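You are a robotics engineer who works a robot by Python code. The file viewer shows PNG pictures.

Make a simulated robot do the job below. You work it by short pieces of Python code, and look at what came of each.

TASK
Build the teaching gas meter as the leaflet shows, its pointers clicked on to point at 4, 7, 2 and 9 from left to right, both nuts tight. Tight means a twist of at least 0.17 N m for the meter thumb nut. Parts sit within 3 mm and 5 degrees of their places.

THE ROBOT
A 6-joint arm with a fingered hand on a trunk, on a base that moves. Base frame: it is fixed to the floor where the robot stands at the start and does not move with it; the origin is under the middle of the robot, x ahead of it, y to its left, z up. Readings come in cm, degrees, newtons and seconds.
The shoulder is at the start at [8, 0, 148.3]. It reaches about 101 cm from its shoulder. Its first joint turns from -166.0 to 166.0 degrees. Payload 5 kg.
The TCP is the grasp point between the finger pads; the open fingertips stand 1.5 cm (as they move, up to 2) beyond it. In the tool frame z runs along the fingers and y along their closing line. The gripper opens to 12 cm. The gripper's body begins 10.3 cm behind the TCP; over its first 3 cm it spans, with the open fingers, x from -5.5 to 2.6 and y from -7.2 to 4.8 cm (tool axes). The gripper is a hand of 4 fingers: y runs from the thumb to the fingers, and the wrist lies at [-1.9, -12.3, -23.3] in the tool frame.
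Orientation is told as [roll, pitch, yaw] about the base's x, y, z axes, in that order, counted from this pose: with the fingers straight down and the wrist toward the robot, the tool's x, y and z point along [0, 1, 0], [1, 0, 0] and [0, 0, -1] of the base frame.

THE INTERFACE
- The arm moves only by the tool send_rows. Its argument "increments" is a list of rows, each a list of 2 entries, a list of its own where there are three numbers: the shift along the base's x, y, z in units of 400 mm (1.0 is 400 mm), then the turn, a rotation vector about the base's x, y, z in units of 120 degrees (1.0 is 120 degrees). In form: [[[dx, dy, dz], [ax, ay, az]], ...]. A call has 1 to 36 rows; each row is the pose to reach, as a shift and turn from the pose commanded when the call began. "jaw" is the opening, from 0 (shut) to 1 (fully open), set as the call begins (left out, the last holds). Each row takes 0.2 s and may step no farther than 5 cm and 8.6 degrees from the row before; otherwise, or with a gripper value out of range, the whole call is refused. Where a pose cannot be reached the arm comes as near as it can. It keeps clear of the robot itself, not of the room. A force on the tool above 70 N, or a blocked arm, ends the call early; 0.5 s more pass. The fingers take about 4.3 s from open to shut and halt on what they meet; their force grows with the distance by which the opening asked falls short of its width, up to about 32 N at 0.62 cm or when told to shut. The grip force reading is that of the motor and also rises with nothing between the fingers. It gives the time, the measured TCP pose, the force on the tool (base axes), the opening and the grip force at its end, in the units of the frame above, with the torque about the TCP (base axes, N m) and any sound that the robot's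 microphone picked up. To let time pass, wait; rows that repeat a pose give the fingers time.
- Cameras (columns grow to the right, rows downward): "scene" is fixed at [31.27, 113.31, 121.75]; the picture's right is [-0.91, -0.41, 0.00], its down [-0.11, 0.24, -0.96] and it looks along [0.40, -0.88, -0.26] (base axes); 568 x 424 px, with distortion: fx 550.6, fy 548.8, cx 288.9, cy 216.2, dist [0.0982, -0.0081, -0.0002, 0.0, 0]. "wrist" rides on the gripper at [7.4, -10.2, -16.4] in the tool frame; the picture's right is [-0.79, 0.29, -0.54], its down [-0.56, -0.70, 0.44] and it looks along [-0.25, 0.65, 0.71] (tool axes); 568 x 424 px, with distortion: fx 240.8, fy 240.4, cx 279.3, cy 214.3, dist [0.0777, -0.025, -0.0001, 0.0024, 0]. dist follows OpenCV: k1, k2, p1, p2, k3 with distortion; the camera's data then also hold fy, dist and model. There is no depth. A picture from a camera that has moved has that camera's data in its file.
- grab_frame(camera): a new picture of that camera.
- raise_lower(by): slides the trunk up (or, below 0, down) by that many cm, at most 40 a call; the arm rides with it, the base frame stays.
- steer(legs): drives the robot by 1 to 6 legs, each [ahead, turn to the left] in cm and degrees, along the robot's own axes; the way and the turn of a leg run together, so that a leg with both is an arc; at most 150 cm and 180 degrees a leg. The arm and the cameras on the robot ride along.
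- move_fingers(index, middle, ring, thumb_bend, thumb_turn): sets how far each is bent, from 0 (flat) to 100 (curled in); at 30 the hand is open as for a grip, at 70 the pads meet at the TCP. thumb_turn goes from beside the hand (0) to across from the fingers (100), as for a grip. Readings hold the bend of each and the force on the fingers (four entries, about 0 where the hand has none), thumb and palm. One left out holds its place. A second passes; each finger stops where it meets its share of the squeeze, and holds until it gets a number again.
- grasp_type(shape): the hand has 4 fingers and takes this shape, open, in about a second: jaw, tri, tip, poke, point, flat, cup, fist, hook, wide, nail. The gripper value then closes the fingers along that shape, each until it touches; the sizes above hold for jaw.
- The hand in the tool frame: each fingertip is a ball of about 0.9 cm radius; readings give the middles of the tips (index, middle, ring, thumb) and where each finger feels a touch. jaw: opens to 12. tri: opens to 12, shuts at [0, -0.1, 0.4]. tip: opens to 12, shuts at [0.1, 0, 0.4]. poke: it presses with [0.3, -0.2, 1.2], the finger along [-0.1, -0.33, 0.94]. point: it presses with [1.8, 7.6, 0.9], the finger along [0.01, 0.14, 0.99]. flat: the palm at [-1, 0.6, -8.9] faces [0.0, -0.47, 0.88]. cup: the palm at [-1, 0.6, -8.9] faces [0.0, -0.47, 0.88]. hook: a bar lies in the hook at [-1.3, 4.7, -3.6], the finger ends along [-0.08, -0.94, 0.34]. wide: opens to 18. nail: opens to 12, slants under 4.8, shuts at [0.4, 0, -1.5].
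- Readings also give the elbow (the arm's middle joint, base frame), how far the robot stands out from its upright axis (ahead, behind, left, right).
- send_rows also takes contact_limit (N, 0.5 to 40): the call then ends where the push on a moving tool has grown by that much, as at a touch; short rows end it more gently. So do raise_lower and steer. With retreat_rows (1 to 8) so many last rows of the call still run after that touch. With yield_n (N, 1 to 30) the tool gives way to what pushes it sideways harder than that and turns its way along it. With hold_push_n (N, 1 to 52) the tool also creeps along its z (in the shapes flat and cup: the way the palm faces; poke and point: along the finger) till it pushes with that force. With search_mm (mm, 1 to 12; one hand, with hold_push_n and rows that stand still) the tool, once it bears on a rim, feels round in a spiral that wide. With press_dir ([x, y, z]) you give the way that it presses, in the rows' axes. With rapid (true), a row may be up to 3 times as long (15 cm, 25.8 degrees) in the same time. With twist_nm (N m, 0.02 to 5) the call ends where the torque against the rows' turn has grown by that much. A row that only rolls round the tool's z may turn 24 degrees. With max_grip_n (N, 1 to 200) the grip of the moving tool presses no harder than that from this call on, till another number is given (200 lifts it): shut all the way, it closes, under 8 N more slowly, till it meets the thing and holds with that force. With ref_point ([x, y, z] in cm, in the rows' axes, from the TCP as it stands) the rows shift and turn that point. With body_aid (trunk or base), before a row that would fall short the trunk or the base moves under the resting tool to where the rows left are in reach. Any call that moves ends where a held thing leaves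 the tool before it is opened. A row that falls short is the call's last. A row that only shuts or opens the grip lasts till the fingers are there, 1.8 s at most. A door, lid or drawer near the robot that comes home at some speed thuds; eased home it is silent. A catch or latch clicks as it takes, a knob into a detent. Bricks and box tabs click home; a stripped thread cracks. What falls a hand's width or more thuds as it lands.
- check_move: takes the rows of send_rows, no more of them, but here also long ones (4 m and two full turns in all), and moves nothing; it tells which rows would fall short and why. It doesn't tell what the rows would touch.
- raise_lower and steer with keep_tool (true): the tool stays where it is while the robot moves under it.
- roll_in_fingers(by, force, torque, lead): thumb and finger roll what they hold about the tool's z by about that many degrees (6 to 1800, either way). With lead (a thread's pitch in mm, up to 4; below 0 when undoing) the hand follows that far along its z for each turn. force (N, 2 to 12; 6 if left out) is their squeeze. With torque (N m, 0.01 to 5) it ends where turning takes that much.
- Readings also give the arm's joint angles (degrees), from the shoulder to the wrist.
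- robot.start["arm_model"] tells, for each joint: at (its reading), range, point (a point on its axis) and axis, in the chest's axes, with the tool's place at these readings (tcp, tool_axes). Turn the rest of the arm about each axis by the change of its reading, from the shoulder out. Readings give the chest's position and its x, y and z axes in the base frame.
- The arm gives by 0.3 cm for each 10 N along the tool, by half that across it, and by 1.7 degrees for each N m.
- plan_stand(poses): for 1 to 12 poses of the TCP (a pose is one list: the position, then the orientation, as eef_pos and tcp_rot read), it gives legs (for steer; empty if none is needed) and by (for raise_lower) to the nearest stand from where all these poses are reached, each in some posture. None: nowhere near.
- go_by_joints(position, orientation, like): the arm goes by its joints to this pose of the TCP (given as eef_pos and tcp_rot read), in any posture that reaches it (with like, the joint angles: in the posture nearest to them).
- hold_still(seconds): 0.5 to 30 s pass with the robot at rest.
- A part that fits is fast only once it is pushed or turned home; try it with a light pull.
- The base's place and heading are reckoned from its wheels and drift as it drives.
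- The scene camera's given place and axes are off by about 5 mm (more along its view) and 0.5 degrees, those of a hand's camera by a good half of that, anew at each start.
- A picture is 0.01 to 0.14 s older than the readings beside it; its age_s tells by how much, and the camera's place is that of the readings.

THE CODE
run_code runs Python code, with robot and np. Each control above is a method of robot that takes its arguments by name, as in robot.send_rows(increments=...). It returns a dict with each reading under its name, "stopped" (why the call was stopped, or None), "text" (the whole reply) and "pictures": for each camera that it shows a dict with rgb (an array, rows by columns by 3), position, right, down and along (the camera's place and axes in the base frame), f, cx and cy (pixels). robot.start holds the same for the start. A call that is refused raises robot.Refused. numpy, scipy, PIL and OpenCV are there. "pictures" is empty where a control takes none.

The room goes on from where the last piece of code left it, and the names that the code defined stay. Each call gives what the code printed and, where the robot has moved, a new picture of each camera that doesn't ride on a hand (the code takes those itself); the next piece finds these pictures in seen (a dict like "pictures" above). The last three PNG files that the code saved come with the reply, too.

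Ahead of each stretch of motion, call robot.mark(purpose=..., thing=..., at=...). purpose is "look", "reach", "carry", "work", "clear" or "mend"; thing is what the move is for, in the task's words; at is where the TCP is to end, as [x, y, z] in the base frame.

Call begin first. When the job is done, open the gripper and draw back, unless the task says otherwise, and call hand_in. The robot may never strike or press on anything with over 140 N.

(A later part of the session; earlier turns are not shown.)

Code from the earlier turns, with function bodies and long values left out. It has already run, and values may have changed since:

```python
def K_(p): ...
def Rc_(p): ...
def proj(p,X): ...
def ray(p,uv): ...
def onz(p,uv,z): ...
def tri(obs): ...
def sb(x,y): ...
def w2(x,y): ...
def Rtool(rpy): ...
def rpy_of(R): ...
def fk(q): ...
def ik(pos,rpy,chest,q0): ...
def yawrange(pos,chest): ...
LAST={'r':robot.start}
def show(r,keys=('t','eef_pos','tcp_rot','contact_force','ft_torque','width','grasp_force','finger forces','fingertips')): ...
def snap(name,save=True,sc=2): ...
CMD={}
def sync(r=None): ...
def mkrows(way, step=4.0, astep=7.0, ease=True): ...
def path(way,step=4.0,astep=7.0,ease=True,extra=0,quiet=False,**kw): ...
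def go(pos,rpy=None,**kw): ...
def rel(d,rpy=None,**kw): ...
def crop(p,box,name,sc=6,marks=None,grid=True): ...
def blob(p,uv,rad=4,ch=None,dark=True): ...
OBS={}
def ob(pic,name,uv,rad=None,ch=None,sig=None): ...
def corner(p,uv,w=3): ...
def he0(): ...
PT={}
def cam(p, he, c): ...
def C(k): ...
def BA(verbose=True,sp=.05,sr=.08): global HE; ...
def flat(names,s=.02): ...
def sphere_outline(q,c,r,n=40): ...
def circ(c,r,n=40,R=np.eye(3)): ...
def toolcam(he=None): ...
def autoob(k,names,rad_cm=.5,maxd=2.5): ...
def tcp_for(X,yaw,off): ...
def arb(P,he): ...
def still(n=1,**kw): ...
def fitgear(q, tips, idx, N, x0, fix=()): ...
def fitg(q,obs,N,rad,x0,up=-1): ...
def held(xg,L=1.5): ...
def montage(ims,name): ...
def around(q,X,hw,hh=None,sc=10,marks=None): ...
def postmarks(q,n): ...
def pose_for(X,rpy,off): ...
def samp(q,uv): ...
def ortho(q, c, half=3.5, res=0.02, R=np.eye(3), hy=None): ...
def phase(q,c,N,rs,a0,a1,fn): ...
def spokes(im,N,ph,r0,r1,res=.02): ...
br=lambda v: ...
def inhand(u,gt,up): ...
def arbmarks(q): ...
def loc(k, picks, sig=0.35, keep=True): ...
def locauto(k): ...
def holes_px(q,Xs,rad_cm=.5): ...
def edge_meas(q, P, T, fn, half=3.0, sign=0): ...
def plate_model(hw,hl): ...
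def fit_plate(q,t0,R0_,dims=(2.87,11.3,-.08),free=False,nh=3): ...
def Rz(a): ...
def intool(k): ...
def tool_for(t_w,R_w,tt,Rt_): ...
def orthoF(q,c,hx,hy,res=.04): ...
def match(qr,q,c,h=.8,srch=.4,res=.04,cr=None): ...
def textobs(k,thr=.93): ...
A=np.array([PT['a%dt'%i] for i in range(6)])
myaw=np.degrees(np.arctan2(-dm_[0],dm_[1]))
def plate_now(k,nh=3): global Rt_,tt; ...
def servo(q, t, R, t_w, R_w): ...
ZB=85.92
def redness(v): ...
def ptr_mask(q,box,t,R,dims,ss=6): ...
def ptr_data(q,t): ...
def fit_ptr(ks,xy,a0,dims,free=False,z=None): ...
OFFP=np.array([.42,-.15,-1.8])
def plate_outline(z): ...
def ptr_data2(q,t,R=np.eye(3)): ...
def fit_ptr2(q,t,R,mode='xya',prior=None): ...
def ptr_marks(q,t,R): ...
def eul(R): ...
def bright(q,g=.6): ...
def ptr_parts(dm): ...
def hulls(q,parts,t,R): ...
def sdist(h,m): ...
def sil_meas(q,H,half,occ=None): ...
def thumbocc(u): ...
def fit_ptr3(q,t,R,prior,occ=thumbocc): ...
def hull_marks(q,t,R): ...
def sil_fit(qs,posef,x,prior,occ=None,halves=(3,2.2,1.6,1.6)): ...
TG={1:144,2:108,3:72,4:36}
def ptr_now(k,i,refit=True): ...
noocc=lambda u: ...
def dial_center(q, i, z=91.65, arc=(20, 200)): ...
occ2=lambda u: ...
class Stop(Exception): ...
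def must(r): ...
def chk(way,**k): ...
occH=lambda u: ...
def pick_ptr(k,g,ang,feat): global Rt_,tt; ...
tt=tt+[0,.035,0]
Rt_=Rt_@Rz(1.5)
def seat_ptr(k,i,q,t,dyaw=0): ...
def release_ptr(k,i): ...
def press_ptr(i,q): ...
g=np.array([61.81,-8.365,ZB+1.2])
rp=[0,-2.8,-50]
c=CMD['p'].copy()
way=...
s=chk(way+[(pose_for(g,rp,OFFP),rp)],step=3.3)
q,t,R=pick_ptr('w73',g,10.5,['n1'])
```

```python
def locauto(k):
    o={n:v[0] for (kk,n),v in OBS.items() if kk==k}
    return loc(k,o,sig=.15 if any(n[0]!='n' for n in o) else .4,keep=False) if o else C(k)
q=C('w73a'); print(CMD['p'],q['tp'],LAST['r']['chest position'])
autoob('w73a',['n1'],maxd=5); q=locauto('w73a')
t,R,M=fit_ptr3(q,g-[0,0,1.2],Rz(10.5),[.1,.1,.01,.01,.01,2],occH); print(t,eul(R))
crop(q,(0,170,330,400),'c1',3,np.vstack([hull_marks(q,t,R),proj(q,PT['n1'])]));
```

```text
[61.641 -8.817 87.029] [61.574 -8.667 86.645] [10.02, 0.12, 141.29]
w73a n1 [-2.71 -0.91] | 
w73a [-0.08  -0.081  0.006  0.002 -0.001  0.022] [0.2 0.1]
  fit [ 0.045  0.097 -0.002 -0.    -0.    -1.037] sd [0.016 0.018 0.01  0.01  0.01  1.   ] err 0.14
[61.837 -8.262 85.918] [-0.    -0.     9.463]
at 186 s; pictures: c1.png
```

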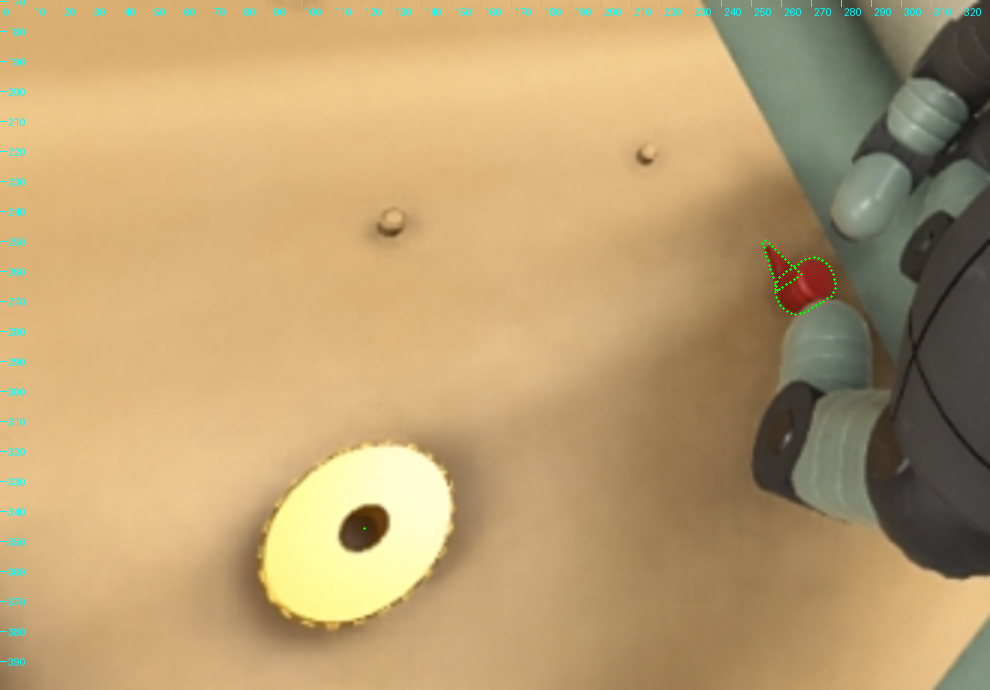

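```python
def grip_ptr(k,q,t,R,feat,zt=85.40):
    global tt,Rt_
    e=t+[0,0,1.2]-(q['tp']+q['tR']@OFFP); print(e); assert np.abs(e[:2]).max()<.5
    xy=((CMD['p']+q['tp'])/2+e)[:2]
    r=path([(np.r_[xy,min(CMD['p'][2],q['tp'][2])-.3],None),(np.r_[xy,zt],None)],step=.3,ease=False,contact_limit=2.5)
    if r['eef_pos'][2]>zt+.2 or max(r['finger forces'])>1.5: raise Stop('check height')
    r=still(3,jaw=0,max_grip_n=12)
    if min(r['finger forces'][0],r['finger forces'][4])<5: raise Stop('grip')
    return measure_grip(k,R,feat)
def measure_grip(k,R,feat):
    global tt,Rt_
    p=snap(k,save=False); autoob(k,feat,maxd=4); q=locauto(k)
    t,R,M=fit_ptr3(q,np.r_[(q['tp']+q['tR']@[.42,-.28,-.6])[:2],ZB],R,[.15,.15,.01,.01,.01,20]); print(t,eul(R))
    tt,Rt_=q['tR'].T@(t-q['tp']),q['tR'].T@R; print('tt',tt)
    for kk in list(OBS):
        if kk[0]==k: del OBS[kk]
    return q,t,R
OBS.pop(('w73a','n1'))
q,t,R=grip_ptr('w73b',q,t,R,['n1'])
crop(bright(q),(245,230,300,280),'c1',11,hull_marks(q,t,R));
```

```text
[ 0.165  0.037 -1.323]
stopped: stopped in row 6: the force on the tool changed by as much as was asked; the commanded pose now lies on the row's line, as far along as the tool got | t=188.2 eef_pos=[61.69, -8.83, 85.31] tcp_rot=[-0.1, -2.6, -49.8] contact_force=[0.4, 0.0, -0.8] ft_torque=[-0.01, 0.01, -0.02] width=2.24 grasp_force=0.2 finger forces=[0.0, 0.1, 0.0, 0.1, 0.2, 0.0] fingertips=[[0.41, 1.95, -1.51], [-1.06, -0.41, -5.59], [-3.35, -0.74, -6.45], [0.3, -2.05, -1.7]]
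   > joints allow a turn about the tool's z of: [50.0, -130.0]
   > stopped in row 6: the force on the tool changed by as much as was asked; the commanded pose now lies on the row's line, as far along as the tool got
stopped: None | t=190.1 eef_pos=[61.68, -8.83, 85.29] tcp_rot=[-0.1, -2.6, -49.8] contact_force=[0.4, 0.2, -0.5] ft_torque=[0.01, 0.0, 0.01] width=0.55 grasp_force=12.3 finger forces=[9.9, 0.1, 0.0, 0.0, 9.8, 0.0] fingertips=[[0.44, 0.97, -1.45], [-1.15, -0.51, -6.73], [-3.26, -0.71, -7.32], [0.27, -1.44, -1.72]]
   > mean force: [0.08, -0.25, 0.5]
   > touch: [[0.36, 0.39, -1.49], -, -, [0.33, -0.78, -1.62]]
   > joints allow a turn about the tool's z of: [50.0, -130.0]
w73b n1 [ 0.36 -1.52] | 
w73b [-0.046  0.024 -0.005 -0.002 -0.002  0.011] [0.  0.1]
  fit [-0.038  0.059 -0.001 -0.     0.     1.623] sd [0.015 0.022 0.01  0.01  0.01  1.21 ] err 0.14
[61.701 -8.126 85.919] [-0.     0.    11.086]
tt [ 0.418 -0.348 -0.649]
at 190 s; pictures: scene, c1.png
```

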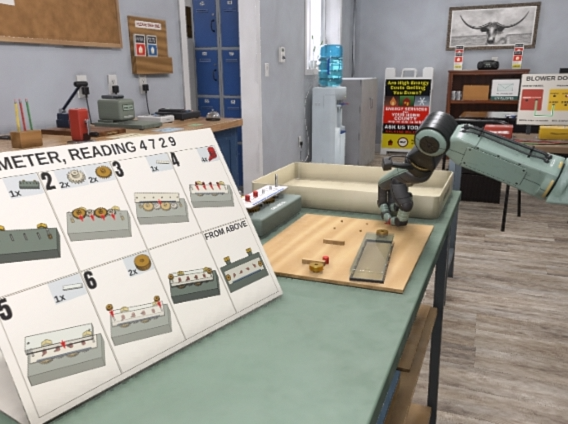

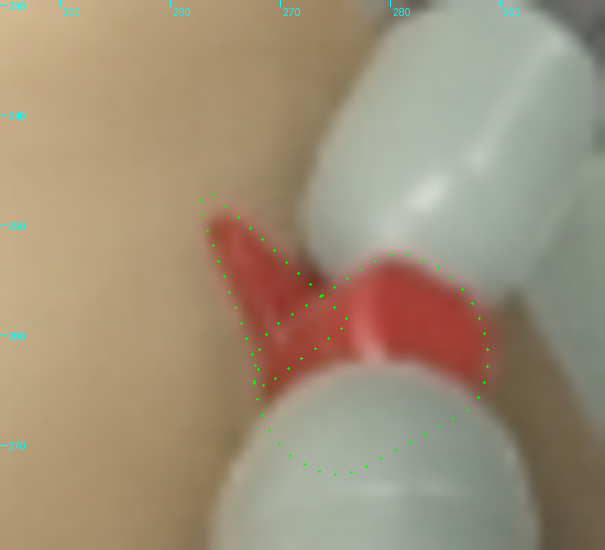

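```python
tt=np.array([.41,-.28,-.65]); Rt_=Rt_@Rz(1.0)
tg,rp=tool_for(A[3]+[0,0,.45],Rz(myaw+TG[3]),tt,Rt_); print(tg,rp)
robot.mark(purpose='carry',thing='pointer',at=list(tg-[0,0,1.1]))
c=CMD['p'].copy()
way=[(c+[.1,0,1.5],None),(c+[3,.5,4.5],[0,-2.7,-42]),([81,-4.5,94],[0,-2.7,0]),(tg+[-1.2,-.1,1.4],rp),(tg+[0,-.05,0],rp)]; print(chk(way,step=3))
r=must(path(way,step=3))
p=snap('w74',save=False); q,t,R=ptr_now('w74',3)
def check_ptrs(q,ids):
    m=[]
    for i in ids:
        t1,R1,M=fit_ptr3(q,np.array([A[i][0],A[i][1],91.8]),Rz(myaw+TG[i]),[.04,.04,.2,.5,.5,10],None); print('D',i,t1-A[i],eul(R1)-[0,0,myaw+TG[i]]); m.append(hull_marks(q,t1,R1))
    return np.vstack(m)
crop(q,(160,155,305,305),'c1',5,np.vstack([hull_marks(q,t,R),check_ptrs(q,[1,2])]));
```

```text
[92.268 -2.824 92.35 ] [-0.256 -2.434 12.847]
every row is in reach
stopped: None | t=193.2 eef_pos=[92.32, -2.68, 92.22] tcp_rot=[-0.3, -2.6, 13.0] contact_force=[0.0, 0.6, 0.4] ft_torque=[0.06, -0.04, -0.01] width=0.54 grasp_force=12.6 finger forces=[9.6, 0.0, 0.0, 0.0, 9.6, 0.0] fingertips=[[0.44, 0.97, -1.45], [-1.09, -0.29, -6.93], [-3.29, -0.49, -7.82], [0.27, -1.44, -1.72]]
   > touch: [[0.39, 0.38, -1.5], -, -, [0.28, -0.76, -1.56]]
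   > joints allow a turn about the tool's z of: [90.0, -40.0]
w74 [('T0', [-0.1, -1.1], 0.98), ('T1', [-0.6, -1.2], 0.98), ('T2', [-0.9, -1.3], 0.97), ('T3', [-1.2, -1.4], 0.97)]
w74 [-0.065 -0.047  0.148 -0.018  0.022  0.046] [-0.2 -0.  -0.  -0.   0.1 -0.   0.2  0.1]
off [-0.077  0.093  0.47 ] ang [-0.023  0.053 -0.003]
  fit [-0.028  0.046 -0.001 -0.018  0.186 -0.947] sd [0.016 0.029 0.02  1.862 1.642 2.107] err 0.18
refit off [-0.129  0.074  0.469] [-0.044  0.239 -0.95 ]
  fit [-0.055  0.016 -0.021 -0.071  0.019  0.935] sd [0.022 0.029 0.049 0.476 0.478 0.869] err 0.13
D 1 [ 0.039 -0.042 -0.766] [-0.071  0.019  0.935]
  fit [-0.012 -0.013 -0.034 -0.097 -0.041 -2.36 ] sd [0.016 0.034 0.051 0.484 0.478 0.936] err 0.12
D 2 [ 0.018 -0.005 -0.766] [-0.096 -0.043 -2.36 ]
at 193 s; pictures: scene, c1.png
```

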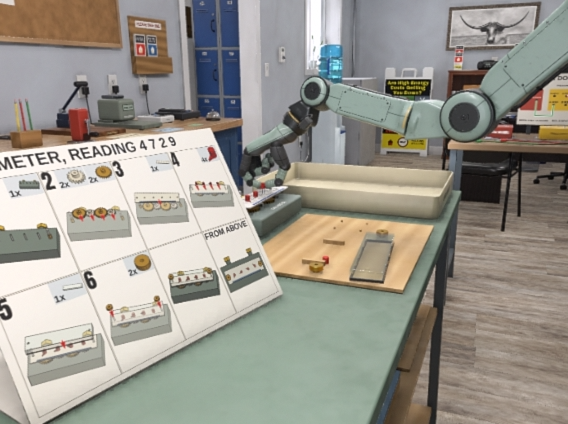

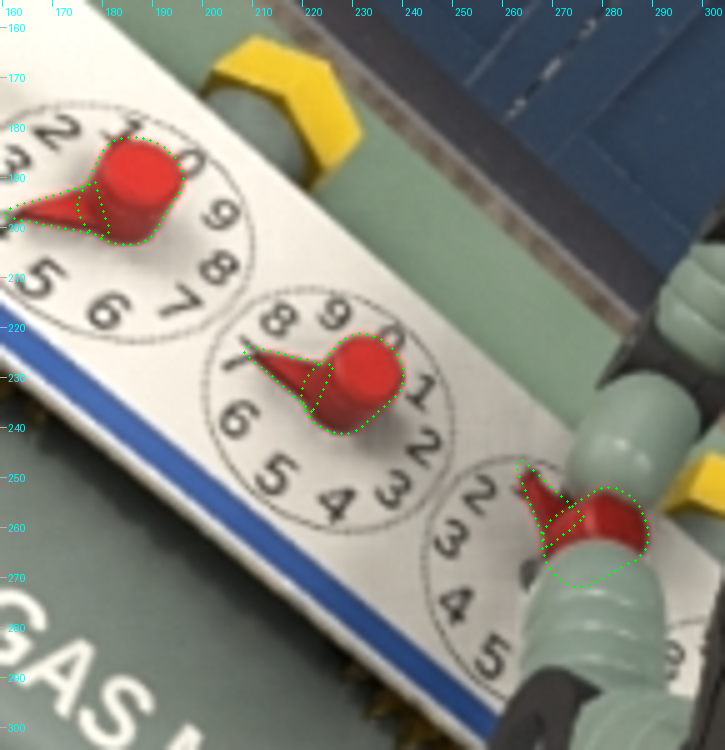

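```python
q,t,R=seat_ptr('w75',3,q,t+[.02,0,-.05],dyaw=.5)
if t[2]<92.0 and LAST['r']['stopped'] is None: q,t,R=release_ptr('w76',3)
else: crop(q,(235,230,305,295),'c1',7,hull_marks(q,t,R))
```

```text
stopped: None | t=195.2 eef_pos=[92.24, -2.88, 91.25] tcp_rot=[-0.4, -2.6, 13.4] contact_force=[1.1, 0.3, 1.3] ft_torque=[0.04, -0.01, -0.02] width=0.54 grasp_force=11.8 finger forces=[10.5, 0.0, 0.1, 0.0, 9.5, 0.0] fingertips=[[0.53, 1.01, -1.4], [-1.09, -0.29, -6.93], [-3.29, -0.49, -7.82], [0.27, -1.44, -1.72]]
   > touch: [[0.42, 0.38, -1.5], -, -, [0.3, -0.84, -1.73]]
   > joints allow a turn about the tool's z of: [90.0, -40.0]
w75 [('T0', [0.4, -0.7], 0.99), ('T1', [0.2, -0.8], 0.98), ('T2', [0.0, -0.8], 0.98), ('T3', [-0.1, -1.0], 0.99)]
w75 [-0.049 -0.001  0.05   0.002  0.008 -0.007] [-0.  -0.  -0.  -0.   0.  -0.   0.   0.1]
off [-0.062 -0.005 -0.592] ang [-0.171  0.131  0.524]
  fit [-0.021 -0.004  0.    -1.08  -0.674  0.601] sd [0.017 0.031 0.02  1.875 1.527 2.016] err 0.16
refit off [-0.041 -0.019 -0.592] [-1.253 -0.536  1.133]
stopped: None | t=196.7 eef_pos=[92.18, -2.79, 91.13] tcp_rot=[-0.4, -2.6, 13.4] contact_force=[0.0, 1.2, 0.5] ft_torque=[0.0, -0.03, -0.02] width=2.25 grasp_force=0.0 finger forces=[0.0, 0.0, 0.0, 0.1, 0.0, 0.0] fingertips=[[0.35, 2.05, -1.44], [-1.02, -0.41, -5.59], [-3.31, -0.84, -6.65], [0.25, -2.09, -1.6]]
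   > mean force: [0.35, 0.28, 0.45]
   > joints allow a turn about the tool's z of: [90.0, -40.0]
w76 [('T0', [-0.7, -0.2], 0.99), ('T1', [-0.8, -0.2], 0.98), ('T2', [-0.9, -0.3], 0.95), ('T3', [-0.9, -0.4], 0.95)]
w76 [ 0.007 -0.026  0.079  0.004  0.009 -0.015] [-0.  -0.  -0.  -0.1  0.   0.   0.   0.1]
  fit [-0.004 -0.011  0.05  -0.026 -0.035  0.131] sd [0.013 0.035 0.047 0.496 0.487 1.421] err 0.14
released [91.887 -2.496 91.9  ] [-0.026 -0.035  0.131]
at 197 s; pictures: scene, c1.png
```

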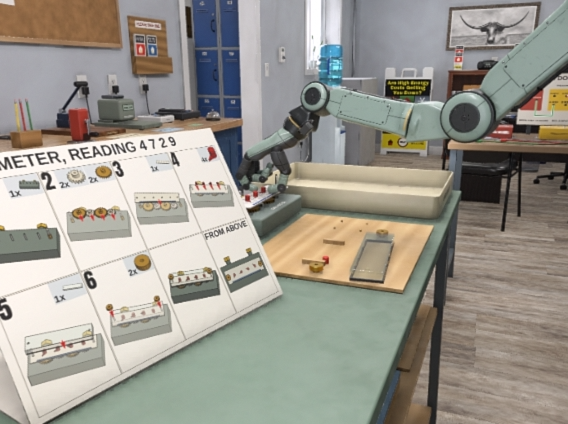

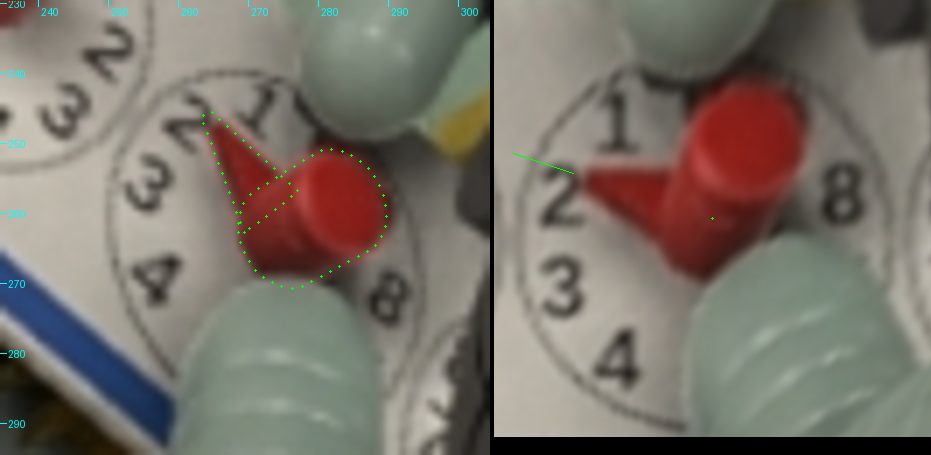

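```python
r=press_ptr(3,q)
assert 'snap' in r['text']
g=np.array([66.18,22.49,ZB+1.2]); rp=[0,-4.5,-27]; OFFP=np.array([.42,-.3,-1.8])
robot.mark(purpose='reach',thing='pointer',at=list(pose_for(g,rp,OFFP)))
c=CMD['p'].copy()
way=[(c+[0,0,1.3],None),(c+[-7,1.5,2.4],[0,-3,6]),(c+[-15,10,1.5],[0,-3.5,-10]),(pose_for(g+[1.5,-1.5,4.0],rp,OFFP),rp),(pose_for(g+[0,0,2.2],rp,OFFP),rp)]
s=chk(way+[(pose_for(g,rp,OFFP),rp)],step=3.3); print(s); assert s.startswith('every')
r=must(path(way,step=2.8))
p=snap('w77'); autoob('w77',['n2'],maxd=5); q=locauto('w77')
t,R,M=fit_ptr3(q,g-[0,0,1.2],Rz(1),[.1,.1,.01,.01,.01,2],occH); print(t,eul(R))
crop(q,(215,225,315,315),'c1',6,hull_marks(q,t,R));
```

```text
stopped: None | t=198.0 eef_pos=[94.2, -2.26, 92.87] tcp_rot=[-0.4, -2.4, 13.4] contact_force=[0.7, -0.4, -0.6] ft_torque=[-0.02, 0.02, 0.04] width=2.21 grasp_force=0.1 finger forces=[0.0, 0.0, 0.0, 0.0, 0.1, 0.1] fingertips=[[0.35, 2.05, -1.44], [-1.02, -0.41, -5.59], [-3.31, -0.84, -6.65], [0.25, -2.09, -1.6]]
   > joints allow a turn about the tool's z of: [80.0, -40.0]
stopped: stopped in row 8: the force on the tool changed by as much as was asked; the commanded pose now lies on the row's line, as far along as the tool got | t=200.3 eef_pos=[94.2, -2.13, 92.76] tcp_rot=[-0.4, -2.7, 13.3] contact_force=[-0.4, 1.9, 6.1] ft_torque=[-0.01, 0.11, -0.05] width=2.21 grasp_force=0.1 finger forces=[0.1, 0.0, 0.0, 0.0, 6.4, 0.0] fingertips=[[0.35, 2.05, -1.44], [-1.02, -0.41, -5.59], [-3.31, -0.84, -6.65], [0.25, -2.09, -1.6]]
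   > touch: [-, -, -, [0.33, -2.12, -0.58]]
   > joints allow a turn about the tool's z of: [80.0, -30.0]
   > heard: snap
   > stopped in row 8: the force on the tool changed by as much as was asked; the commanded pose now lies on the row's line, as far along as the tool got
every row is in reach
stopped: None | t=204.0 eef_pos=[66.26, 21.83, 86.89] tcp_rot=[-0.1, -4.4, -27.2] contact_force=[-0.2, -0.1, -0.2] ft_torque=[0.01, 0.02, 0.01] width=2.25 grasp_force=0.1 finger forces=[0.1, 0.0, 0.1, 0.1, 0.0, 0.0] fingertips=[[0.35, 2.05, -1.44], [-1.02, -0.41, -5.59], [-3.31, -0.84, -6.65], [0.28, -2.09, -1.71]]
   > joints allow a turn about the tool's z of: [50.0, -160.0]
w77 n2 [-0.35  0.86] | 
w77 [ 0.044 -0.012  0.023  0.003  0.    -0.005] [ 0.  -0.1]
  fit [-0.043  0.078 -0.001  0.    -0.     0.233] sd [0.017 0.021 0.01  0.01  0.01  1.113] err 0.16
[66.135 22.567 85.919] [ 0.    -0.     1.233]
at 204 s; pictures: scene, w77.png, c1.png
```

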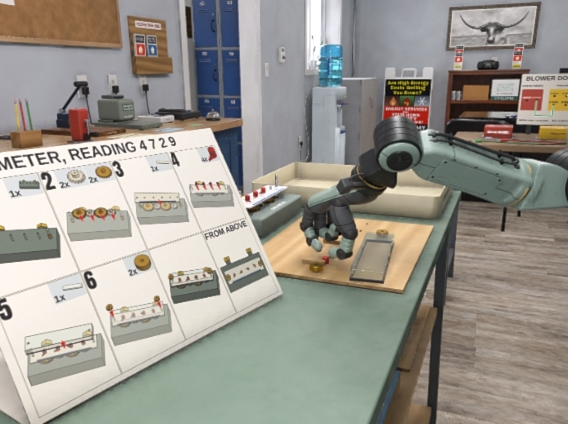

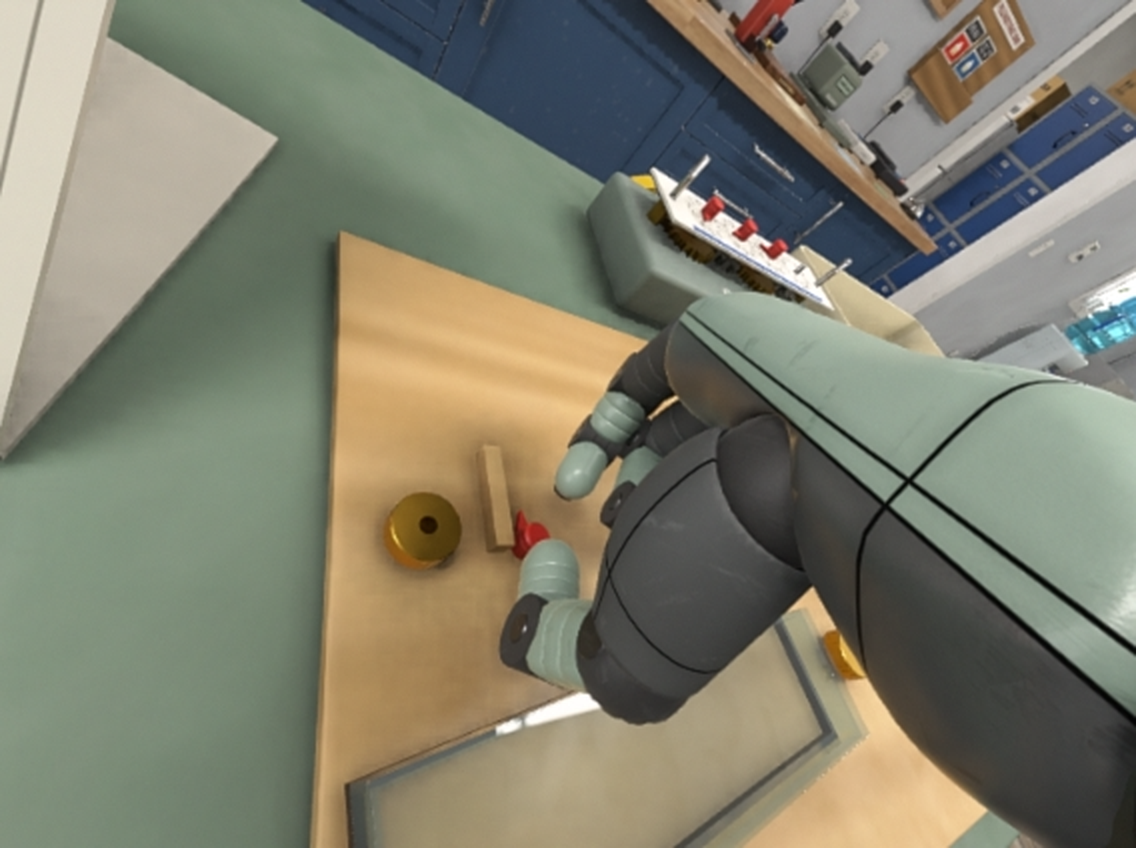

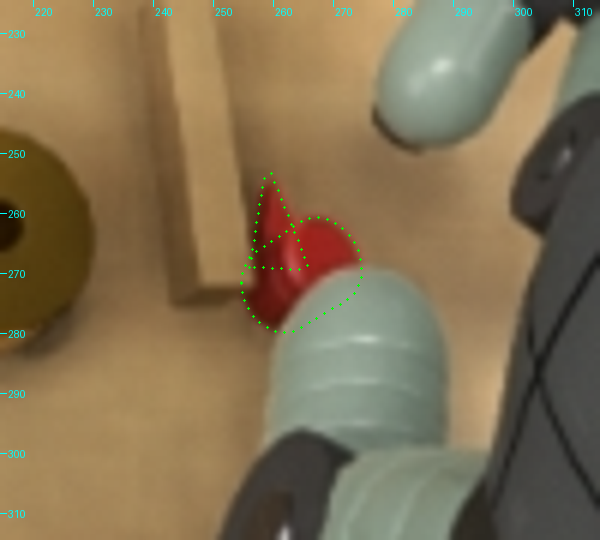

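```python
OBS.pop(('w77','n2'),None)
CMD['p']=q['tp'].copy()
q,t,R=grip_ptr('w78',q,t,R,['n2'],zt=85.49)
crop(bright(q),(245,230,300,280),'c1',11,hull_marks(q,t,R));
```

```text
[-0.03   0.175 -1.614]
stopped: None | t=205.6 eef_pos=[66.22, 21.96, 85.61] tcp_rot=[-0.1, -4.3, -27.2] contact_force=[-0.2, -0.6, -0.5] ft_torque=[0.0, 0.0, 0.01] width=2.25 grasp_force=0.1 finger forces=[0.1, 0.0, 0.1, 0.1, 0.0, 0.0] fingertips=[[0.35, 2.05, -1.44], [-1.02, -0.41, -5.59], [-3.31, -0.84, -6.65], [0.28, -2.09, -1.71]]
   > joints allow a turn about the tool's z of: [50.0, -170.0]
stopped: None | t=207.5 eef_pos=[66.23, 21.97, 85.6] tcp_rot=[-0.1, -4.3, -27.2] contact_force=[-0.9, 0.3, -0.1] ft_torque=[-0.02, -0.02, 0.02] width=0.63 grasp_force=11.8 finger forces=[9.8, 0.1, 0.0, 0.1, 9.9, 0.0] fingertips=[[0.49, 1.01, -1.55], [-1.1, -0.44, -6.66], [-3.32, -0.71, -7.56], [0.29, -1.53, -1.73]]
   > mean force: [-0.02, -0.04, -0.03]
   > touch: [[0.56, 0.37, -1.3], -, -, [0.57, -0.8, -1.48]]
   > joints allow a turn about the tool's z of: [50.0, -170.0]
w78 n2 [1.   1.22] | 
w78 [ 0.065  0.058  0.002 -0.002  0.002 -0.008] [-0.2 -0.2]
  fit [-0.016  0.06  -0.    -0.    -0.    -0.885] sd [0.019 0.026 0.01  0.01  0.01  1.991] err 0.36
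[66.178 22.66  85.92 ] [-0.    -0.     0.348]
tt [ 0.466 -0.338 -0.395]
at 207 s; pictures: scene, c1.png
```

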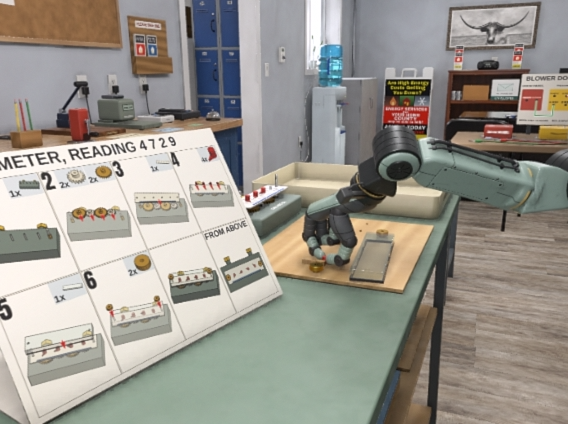

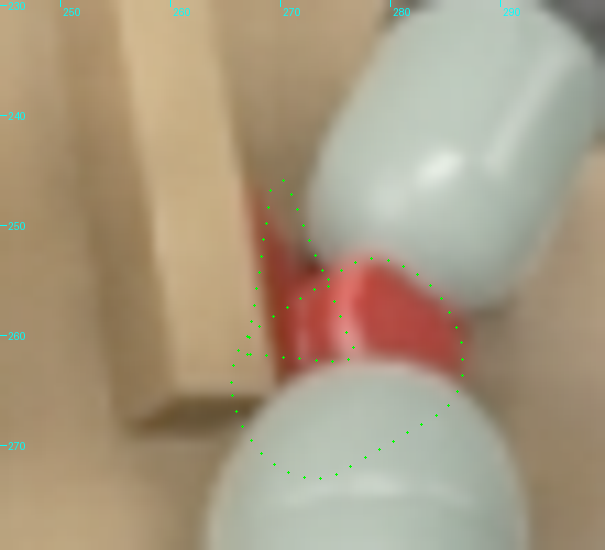

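```python
r=rel([0,0,-.35],step=.1,ease=False,extra=1)
q,t,R=measure_grip('w79',Rz(8),['n2'])
robot.mark(purpose='carry',thing='pointer',at=[92.4,-7.3,91.3])
r=rel([0,-.1,2.0],step=.5,ease=False)
p=snap('w80',save=False); tc=intool('w80')
t2,R2,M=fit_ptr3(tc,tt,Rt_,[.1,.1,.03,3,3,10]); print(t2,eul(C('w80')['tR']@R2))
montage([crop(bright(q),(250,232,300,278),None,10,hull_marks(q,t,R)),crop(bright(tc,.8),(250,232,300,278),None,10,hull_marks(tc,t2,R2))],'c1');
```

```text
stopped: None | t=208.6 eef_pos=[66.3, 22.02, 85.42] tcp_rot=[-0.1, -4.4, -27.2] contact_force=[0.2, 0.3, 3.3] ft_torque=[0.05, 0.0, -0.02] width=0.68 grasp_force=12.0 finger forces=[10.1, 0.0, 0.0, 0.1, 10.6, 0.1] fingertips=[[0.49, 1.01, -1.55], [-1.09, -0.2, -6.89], [-3.31, -0.5, -7.63], [0.29, -1.53, -1.73]]
   > touch: [[0.75, 0.38, -1.4], -, -, [0.46, -0.76, -1.53]]
   > joints allow a turn about the tool's z of: [60.0, -170.0]
w79 n2 [1.   0.08] | 
w79 [ 0.008  0.05  -0.02  -0.004  0.    -0.001] [-0.2 -0. ]
  fit [-0.013  0.224 -0.001 -0.     0.    -9.207] sd [0.019 0.028 0.01  0.01  0.01  1.834] err 0.33
[66.142 22.833 85.919] [-0.     0.    -1.207]
tt [ 0.596 -0.42  -0.601]
stopped: None | t=210.0 eef_pos=[66.2, 21.85, 87.13] tcp_rot=[-0.1, -4.3, -27.2] contact_force=[1.1, -0.2, 0.6] ft_torque=[0.02, -0.01, -0.06] width=0.6 grasp_force=12.1 finger forces=[9.8, 0.1, 0.1, 0.0, 10.0, 0.1] fingertips=[[0.49, 1.01, -1.55], [-1.09, -0.2, -6.89], [-3.31, -0.5, -7.63], [0.29, -1.53, -1.73]]
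   > touch: [[0.61, 0.38, -1.53], -, -, [0.51, -0.68, -1.5]]
   > joints allow a turn about the tool's z of: [50.0, -160.0]
  fit [-0.039  0.016 -0.002 -0.477 -1.876 17.954] sd [0.024 0.034 0.029 2.516 1.871 2.267] err 0.26
[ 0.605 -0.429 -0.6  ] [-0.617 -1.659 16.798]
at 210 s; pictures: scene, c1.png
```

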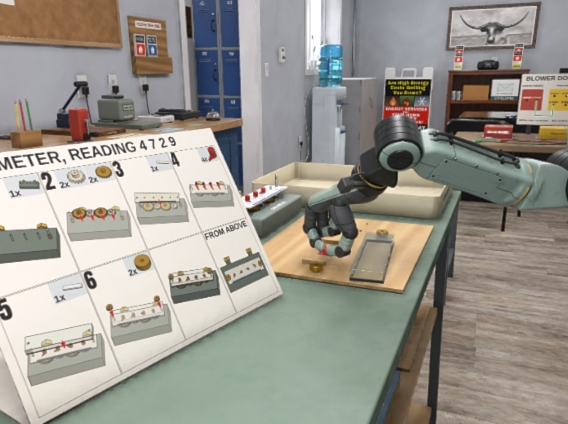

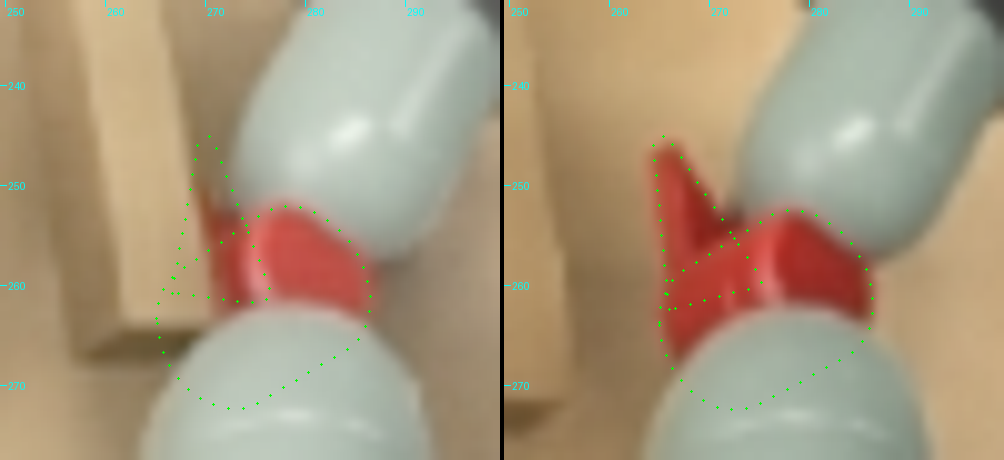

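```python
for z in(-.55,-.45,-.35):
    ta=t2+(z-t2[2])*np.array([-.43,.6,1]); a,b,M=fit_ptr3(tc,ta,R2,[.1,.1,.005,3,3,10]); print(a,a+b@[0,0,1.15],eul(C('w80')['tR']@b))
tt,Rt_,M=fit_ptr3(tc,t2+(-.42-t2[2])*np.array([-.43,.6,1]),C('w80')['tR'].T@Rz(16.8),[.1,.1,.005,1.5,1.5,10])
tg,rp=tool_for(A[4]+[0,0,.45],Rz(myaw+TG[4]),tt,Rt_); print(tt,tg,rp)
sync(); c=CMD['p'].copy()
way=[(c+[2,-2.5,3.5],None),([81,3,94.5],[0,-4.3,-12]),(tg+[-6,1,3],rp),(tg+[-1.0,0,1.6],rp),(tg,rp)]; print(chk(way,step=2.6))
r=must(path(way,step=2.6))
p=snap('w81',save=False); q,t,R=ptr_now('w81',4)
crop(q,(190,195,305,305),'c1',7,np.vstack([hull_marks(q,t,R),check_ptrs(q,[1,2,3])]));
```

```text
fit [ 0.001  0.002 -0.    -1.157 -1.81   2.368] sd [0.018 0.028 0.005 2.512 1.85  2.165] err 0.18
[ 0.594 -0.361 -0.549] [ 0.568 -0.353 -1.699] [-1.881 -3.418 19.207]
  fit [ 0.003 -0.006  0.    -1.192 -1.814  3.026] sd [0.018 0.028 0.005 2.477 1.873 2.116] err 0.17
[ 0.547 -0.293 -0.449] [ 0.521 -0.286 -1.599] [-1.945 -3.405 19.866]
  fit [ 0.009 -0.013  0.    -0.893 -1.904  3.308] sd [0.018 0.029 0.005 2.508 1.917 2.113] err 0.17
[ 0.508 -0.227 -0.349] [ 0.476 -0.217 -1.498] [-1.661 -3.498 20.146]
  fit [-0.02  -0.002  0.    -0.194 -0.926 -0.21 ] sd [0.017 0.023 0.005 1.438 1.271 1.809] err 0.24
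[ 0.522 -0.319 -0.42 ] [92.408 -7.442 92.581] [-0.644 -3.326 -4.791]
every row is in reach
stopped: None | t=214.0 eef_pos=[92.44, -7.54, 92.76] tcp_rot=[-0.6, -3.2, -4.8] contact_force=[-0.4, 0.1, -0.3] ft_torque=[0.02, 0.0, -0.03] width=0.47 grasp_force=12.1 finger forces=[10.2, 0.0, 0.0, 0.1, 10.1, 0.1] fingertips=[[0.46, 1.03, -1.39], [-1.09, -0.2, -6.89], [-3.31, -0.5, -7.63], [0.29, -1.53, -1.73]]
   > touch: [[0.5, 0.43, -1.47], -, -, [0.46, -0.79, -1.48]]
   > joints allow a turn about the tool's z of: [80.0, -60.0]
w81 [('T0', [0.8, -1.4], 0.99), ('T1', [0.5, -1.4], 0.99), ('T2', [0.2, -1.3], 0.98), ('T3', [0.0, -1.3], 0.97)]
w81 [-0.064 -0.005  0.038  0.01   0.01  -0.013] [-0.  -0.1 -0.  -0.   0.   0.   0.   0.1]
off [-0.023 -0.061  0.608] ang [ 0.032  0.025 -0.014]
  fit [ 0.002  0.04  -0.001 -0.265 -1.244 -2.494] sd [0.017 0.029 0.02  1.836 1.568 2.051] err 0.17
refit off [-0.025 -0.019  0.608] [-0.207 -1.223 -2.507]
  fit [-0.061 -0.009 -0.032 -0.071  0.021  0.436] sd [0.014 0.028 0.045 0.448 0.432 0.547] err 0.14
D 1 [ 0.057 -0.025 -0.777] [-0.071  0.021  0.436]
  fit [-0.008 -0.021  0.003 -0.097 -0.055 -1.908] sd [0.011 0.031 0.054 0.468 0.445 0.676] err 0.1
D 2 [ 0.023  0.002 -0.729] [-0.096 -0.057 -1.908]
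  fit [ 0.003 -0.021 -0.01  -0.148 -0.13  -1.433] sd [0.01  0.035 0.057 0.485 0.469 0.834] err 0.15
D 3 [ 0.025 -0.001 -0.745] [-0.146 -0.132 -1.433]
at 214 s; pictures: scene, c1.png
```

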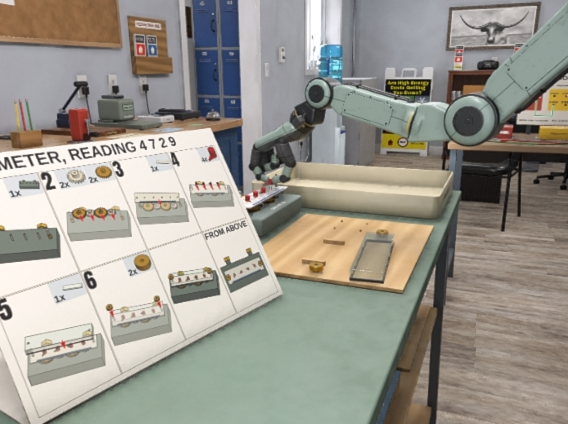

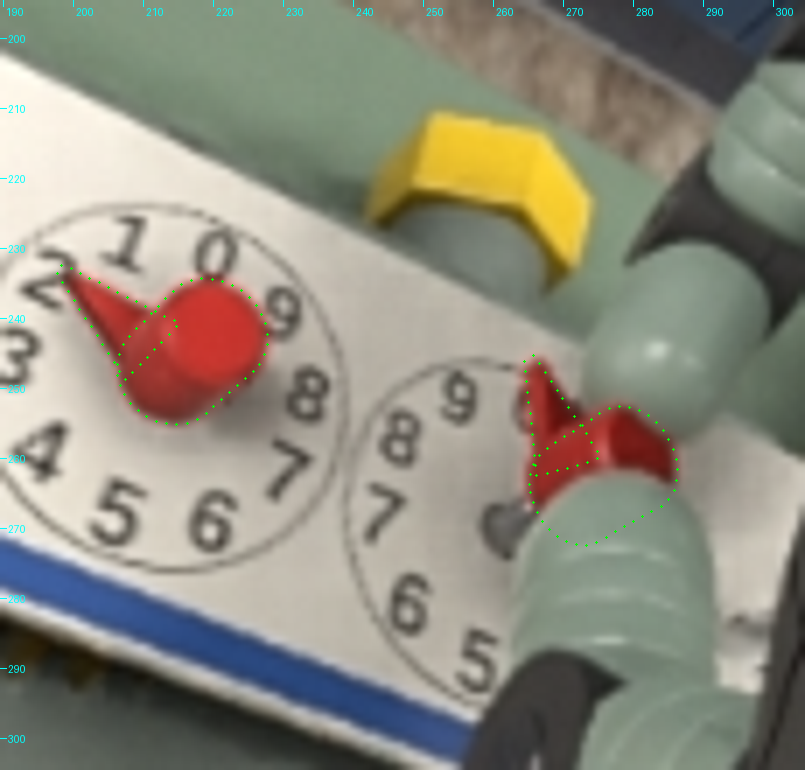

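```python
q,t,R=seat_ptr('w82',4,q,t+[-.03,.025,0],dyaw=2.8)
if t[2]<92.0 and LAST['r']['stopped'] is None: q,t,R=release_ptr('w83',4)
else: crop(q,(235,230,305,295),'c1',7,hull_marks(q,t,R))
```

```text
stopped: stopped in row 6: the force on the tool changed by as much as was asked; the commanded pose now lies on the row's line, as far along as the tool got | t=215.8 eef_pos=[92.56, -7.48, 92.08] tcp_rot=[-0.6, -3.3, -2.1] contact_force=[-0.9, 0.5, -1.2] ft_torque=[-0.02, 0.0, 0.01] width=0.5 grasp_force=12.1 finger forces=[10.1, 0.1, 0.0, 0.0, 10.7, 0.0] fingertips=[[0.46, 1.03, -1.39], [-1.09, -0.2, -6.89], [-3.31, -0.5, -7.63], [0.29, -1.53, -1.73]]
   > touch: [[0.45, 0.41, -1.35], -, -, [0.48, -0.8, -1.37]]
   > joints allow a turn about the tool's z of: [80.0, -50.0]
   > stopped in row 6: the force on the tool changed by as much as was asked; the commanded pose now lies on the row's line, as far along as the tool got
w82 [('T0', [0.4, -2.1], 0.98), ('T1', [0.0, -2.1], 0.98), ('T2', [-0.2, -2.0], 0.97), ('T3', [-0.3, -2.0], 0.95)]
w82 [-0.09  -0.053  0.033  0.01   0.01  -0.007] [-0.  -0.1  0.   0.   0.   0.1  0.   0.1]
off [ 0.025 -0.035  0.004] ang [0.014 0.047 2.791]
  fit [-0.005  0.029 -0.001 -0.539 -1.548 -0.366] sd [0.019 0.029 0.02  1.859 1.56  1.902] err 0.22
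refit off [ 0.03  -0.005  0.004] [-0.52  -1.503  2.431]
at 216 s; pictures: scene, c1.png
```

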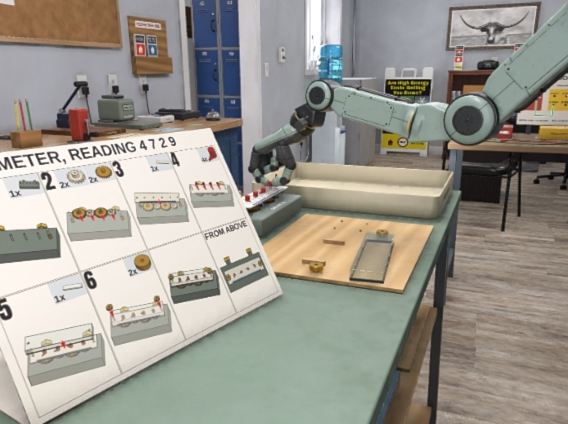

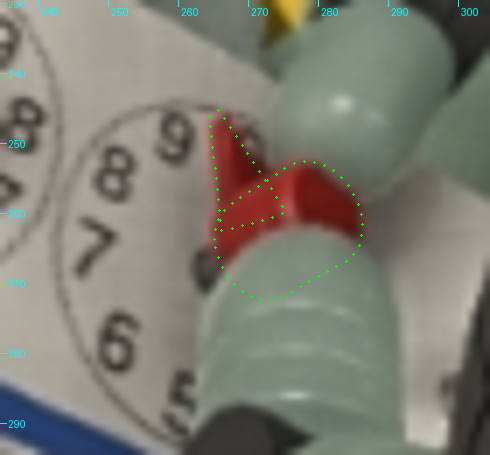

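```python
tt=tt+.14*np.array([-.43,.6,1]); c=CMD['p'].copy()
r=path([(c+[-.11,.09,.03],None),(c+[-.11,.09,-.55],None)],step=.12,ease=False,contact_limit=3)
p=snap('w83',save=False); q,t,R=ptr_now('w83',4)
if t[2]<92.05: q,t,R=release_ptr('w84',4)
else: crop(q,(235,230,305,295),'c1',7,hull_marks(q,t,R))
```

```text
stopped: stopped in row 6: the force on the tool changed by as much as was asked; the commanded pose now lies on the row's line, as far along as the tool got | t=217.5 eef_pos=[92.45, -7.34, 91.92] tcp_rot=[-0.6, -3.3, -2.1] contact_force=[2.0, -3.3, 0.1] ft_torque=[0.06, 0.0, -0.04] width=0.56 grasp_force=12.2 finger forces=[11.5, 0.0, 0.0, 0.1, 10.1, 0.1] fingertips=[[0.65, 1.07, -1.45], [-1.09, -0.2, -6.89], [-3.31, -0.5, -7.63], [0.29, -1.53, -1.73]]
   > touch: [[0.69, 0.37, -1.23], -, -, [0.49, -0.75, -1.4]]
   > joints allow a turn about the tool's z of: [80.0, -50.0]
   > stopped in row 6: the force on the tool changed by as much as was asked; the commanded pose now lies on the row's line, as far along as the tool got
w83 [('T0', [-0.3, -0.5], 0.98), ('T1', [-0.2, -0.5], 0.98), ('T2', [-0.4, -0.5], 0.97), ('T3', [-0.4, -0.5], 0.95)]
w83 [-0.007 -0.021  0.018  0.009  0.003 -0.037] [ 0.1 -0.1 -0.1 -0.1 -0.   0.1  0.   0.1]
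off [ 0.034 -0.014 -0.398] ang [0.022 0.103 2.735]
  fit [ 0.025 -0.014  0.001 -0.291 -0.304  4.21 ] sd [0.02  0.03  0.02  1.87  1.587 2.032] err 0.18
refit off [ 0.07  -0.008 -0.397] [-0.272 -0.192  6.946]
at 218 s; pictures: scene, c1.png
```

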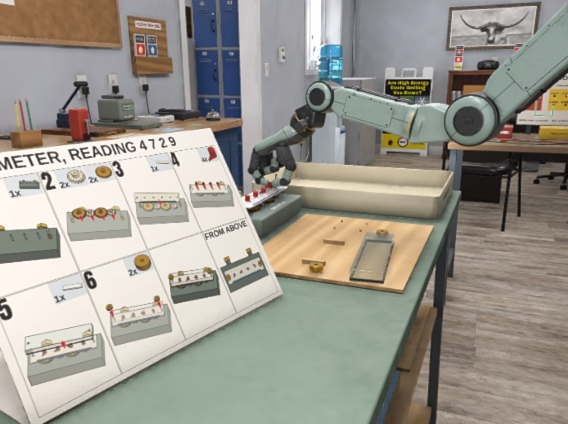

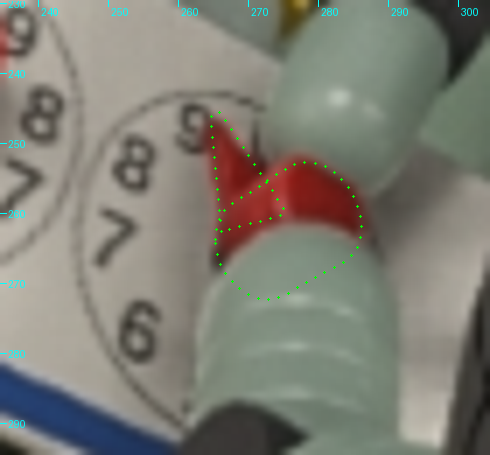

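```python
c=CMD['p'].copy(); rp=rpy_of(Rz(-4)@CMD['R'])
r=path([(c+[.03,-.08,-.05],rp),(c+[.03,-.08,-.42],rp)],step=.12,ease=False,contact_limit=7)
p=snap('w84',save=False); q,t,R=ptr_now('w84',4)
crop(q,(235,230,305,295),'c1',7,hull_marks(q,t,R))
```

```text
stopped: None | t=218.6 eef_pos=[92.47, -7.49, 91.51] tcp_rot=[-0.4, -3.2, -5.6] contact_force=[-0.3, -2.0, 0.7] ft_torque=[0.01, 0.02, 0.03] width=0.59 grasp_force=12.3 finger forces=[11.0, 0.0, 0.0, 0.0, 11.1, 0.1] fingertips=[[0.68, 0.96, -1.39], [-1.09, -0.2, -6.89], [-3.31, -0.5, -7.63], [0.38, -1.46, -1.63]]
   > touch: [[0.69, 0.37, -1.2], -, -, [0.58, -0.81, -1.43]]
   > joints allow a turn about the tool's z of: [70.0, -60.0]
w84 [('T0', [0.3, -0.9], 0.99), ('T1', [-0.0, -0.9], 0.99), ('T2', [-0.3, -0.9], 0.99), ('T3', [-0.5, -0.8], 0.95)]
w84 [-0.037 -0.011  0.07   0.012  0.011 -0.008] [-0.  -0.1 -0.  -0.   0.   0.   0.1  0. ]
off [ 0.049 -0.043 -0.693] ang [ 0.155  0.033 -0.867]
  fit [ 0.029  0.005  0.    -0.501 -0.362  3.717] sd [0.019 0.029 0.02  1.844 1.356 1.829] err 0.17
refit off [ 0.08  -0.023 -0.693] [-0.356 -0.323  2.85 ]
at 219 s; pictures: scene, c1.png
```

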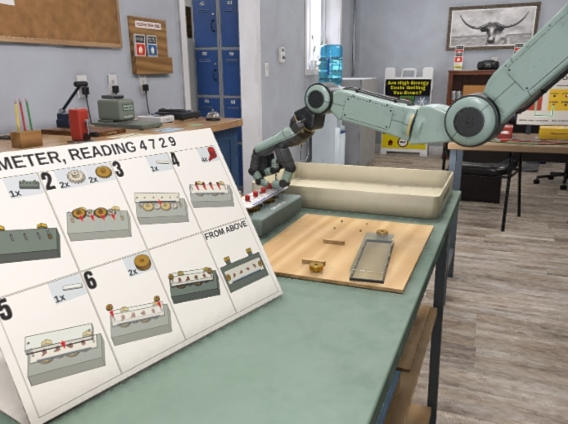

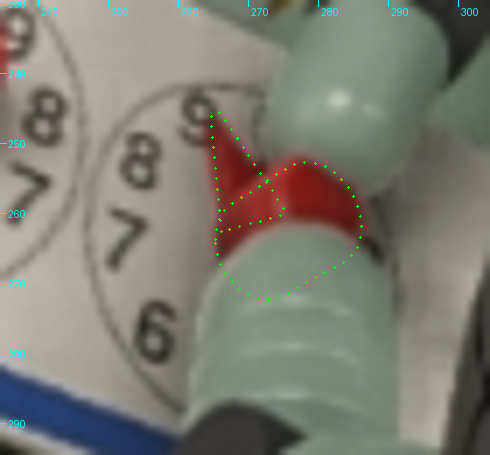

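```python
r=rel([0,-.05,0],rpy_of(Rz(-1)@CMD['R']),ease=False)
q,t,R=release_ptr('w85',4)
```

```text
stopped: None | t=219.0 eef_pos=[92.3, -7.39, 91.41] tcp_rot=[-0.4, -3.2, -6.7] contact_force=[-0.5, -2.1, 1.0] ft_torque=[0.03, -0.01, -0.01] width=0.59 grasp_force=11.5 finger forces=[10.7, 0.0, 0.0, 0.0, 11.4, 0.0] fingertips=[[0.68, 0.96, -1.39], [-1.09, -0.2, -6.89], [-3.31, -0.5, -7.63], [0.38, -1.46, -1.63]]
   > touch: [[0.75, 0.38, -1.19], -, -, [0.52, -0.79, -1.35]]
   > joints allow a turn about the tool's z of: [70.0, -60.0]
stopped: None | t=220.4 eef_pos=[92.32, -7.36, 91.4] tcp_rot=[-0.4, -3.2, -6.7] contact_force=[0.7, -0.8, -0.5] ft_torque=[0.01, -0.01, -0.01] width=2.36 grasp_force=0.1 finger forces=[0.0, 0.0, 0.1, 0.0, 0.0, 0.0] fingertips=[[0.39, 2.08, -1.48], [-1.1, -0.48, -5.65], [-3.3, -0.82, -6.66], [0.27, -2.17, -1.74]]
   > mean force: [0.13, -0.56, 0.43]
   > joints allow a turn about the tool's z of: [70.0, -60.0]
w85 [('T0', [-0.7, -0.1], 0.99), ('T1', [-0.8, -0.1], 0.99), ('T2', [-0.9, -0.2], 0.98), ('T3', [-0.9, -0.2], 0.95)]
w85 [ 0.006 -0.027  0.07   0.018  0.009 -0.045] [-0.  -0.1 -0.  -0.1 -0.   0.1  0.1  0.1]
  fit [ 0.024 -0.008  0.046 -0.041 -0.064 -8.346] sd [0.015 0.035 0.042 0.494 0.485 1.052] err 0.12
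released [92.136 -6.88  91.896] [-0.036 -0.067 -8.346]
at 220 s; pictures: scene, c1.png
```

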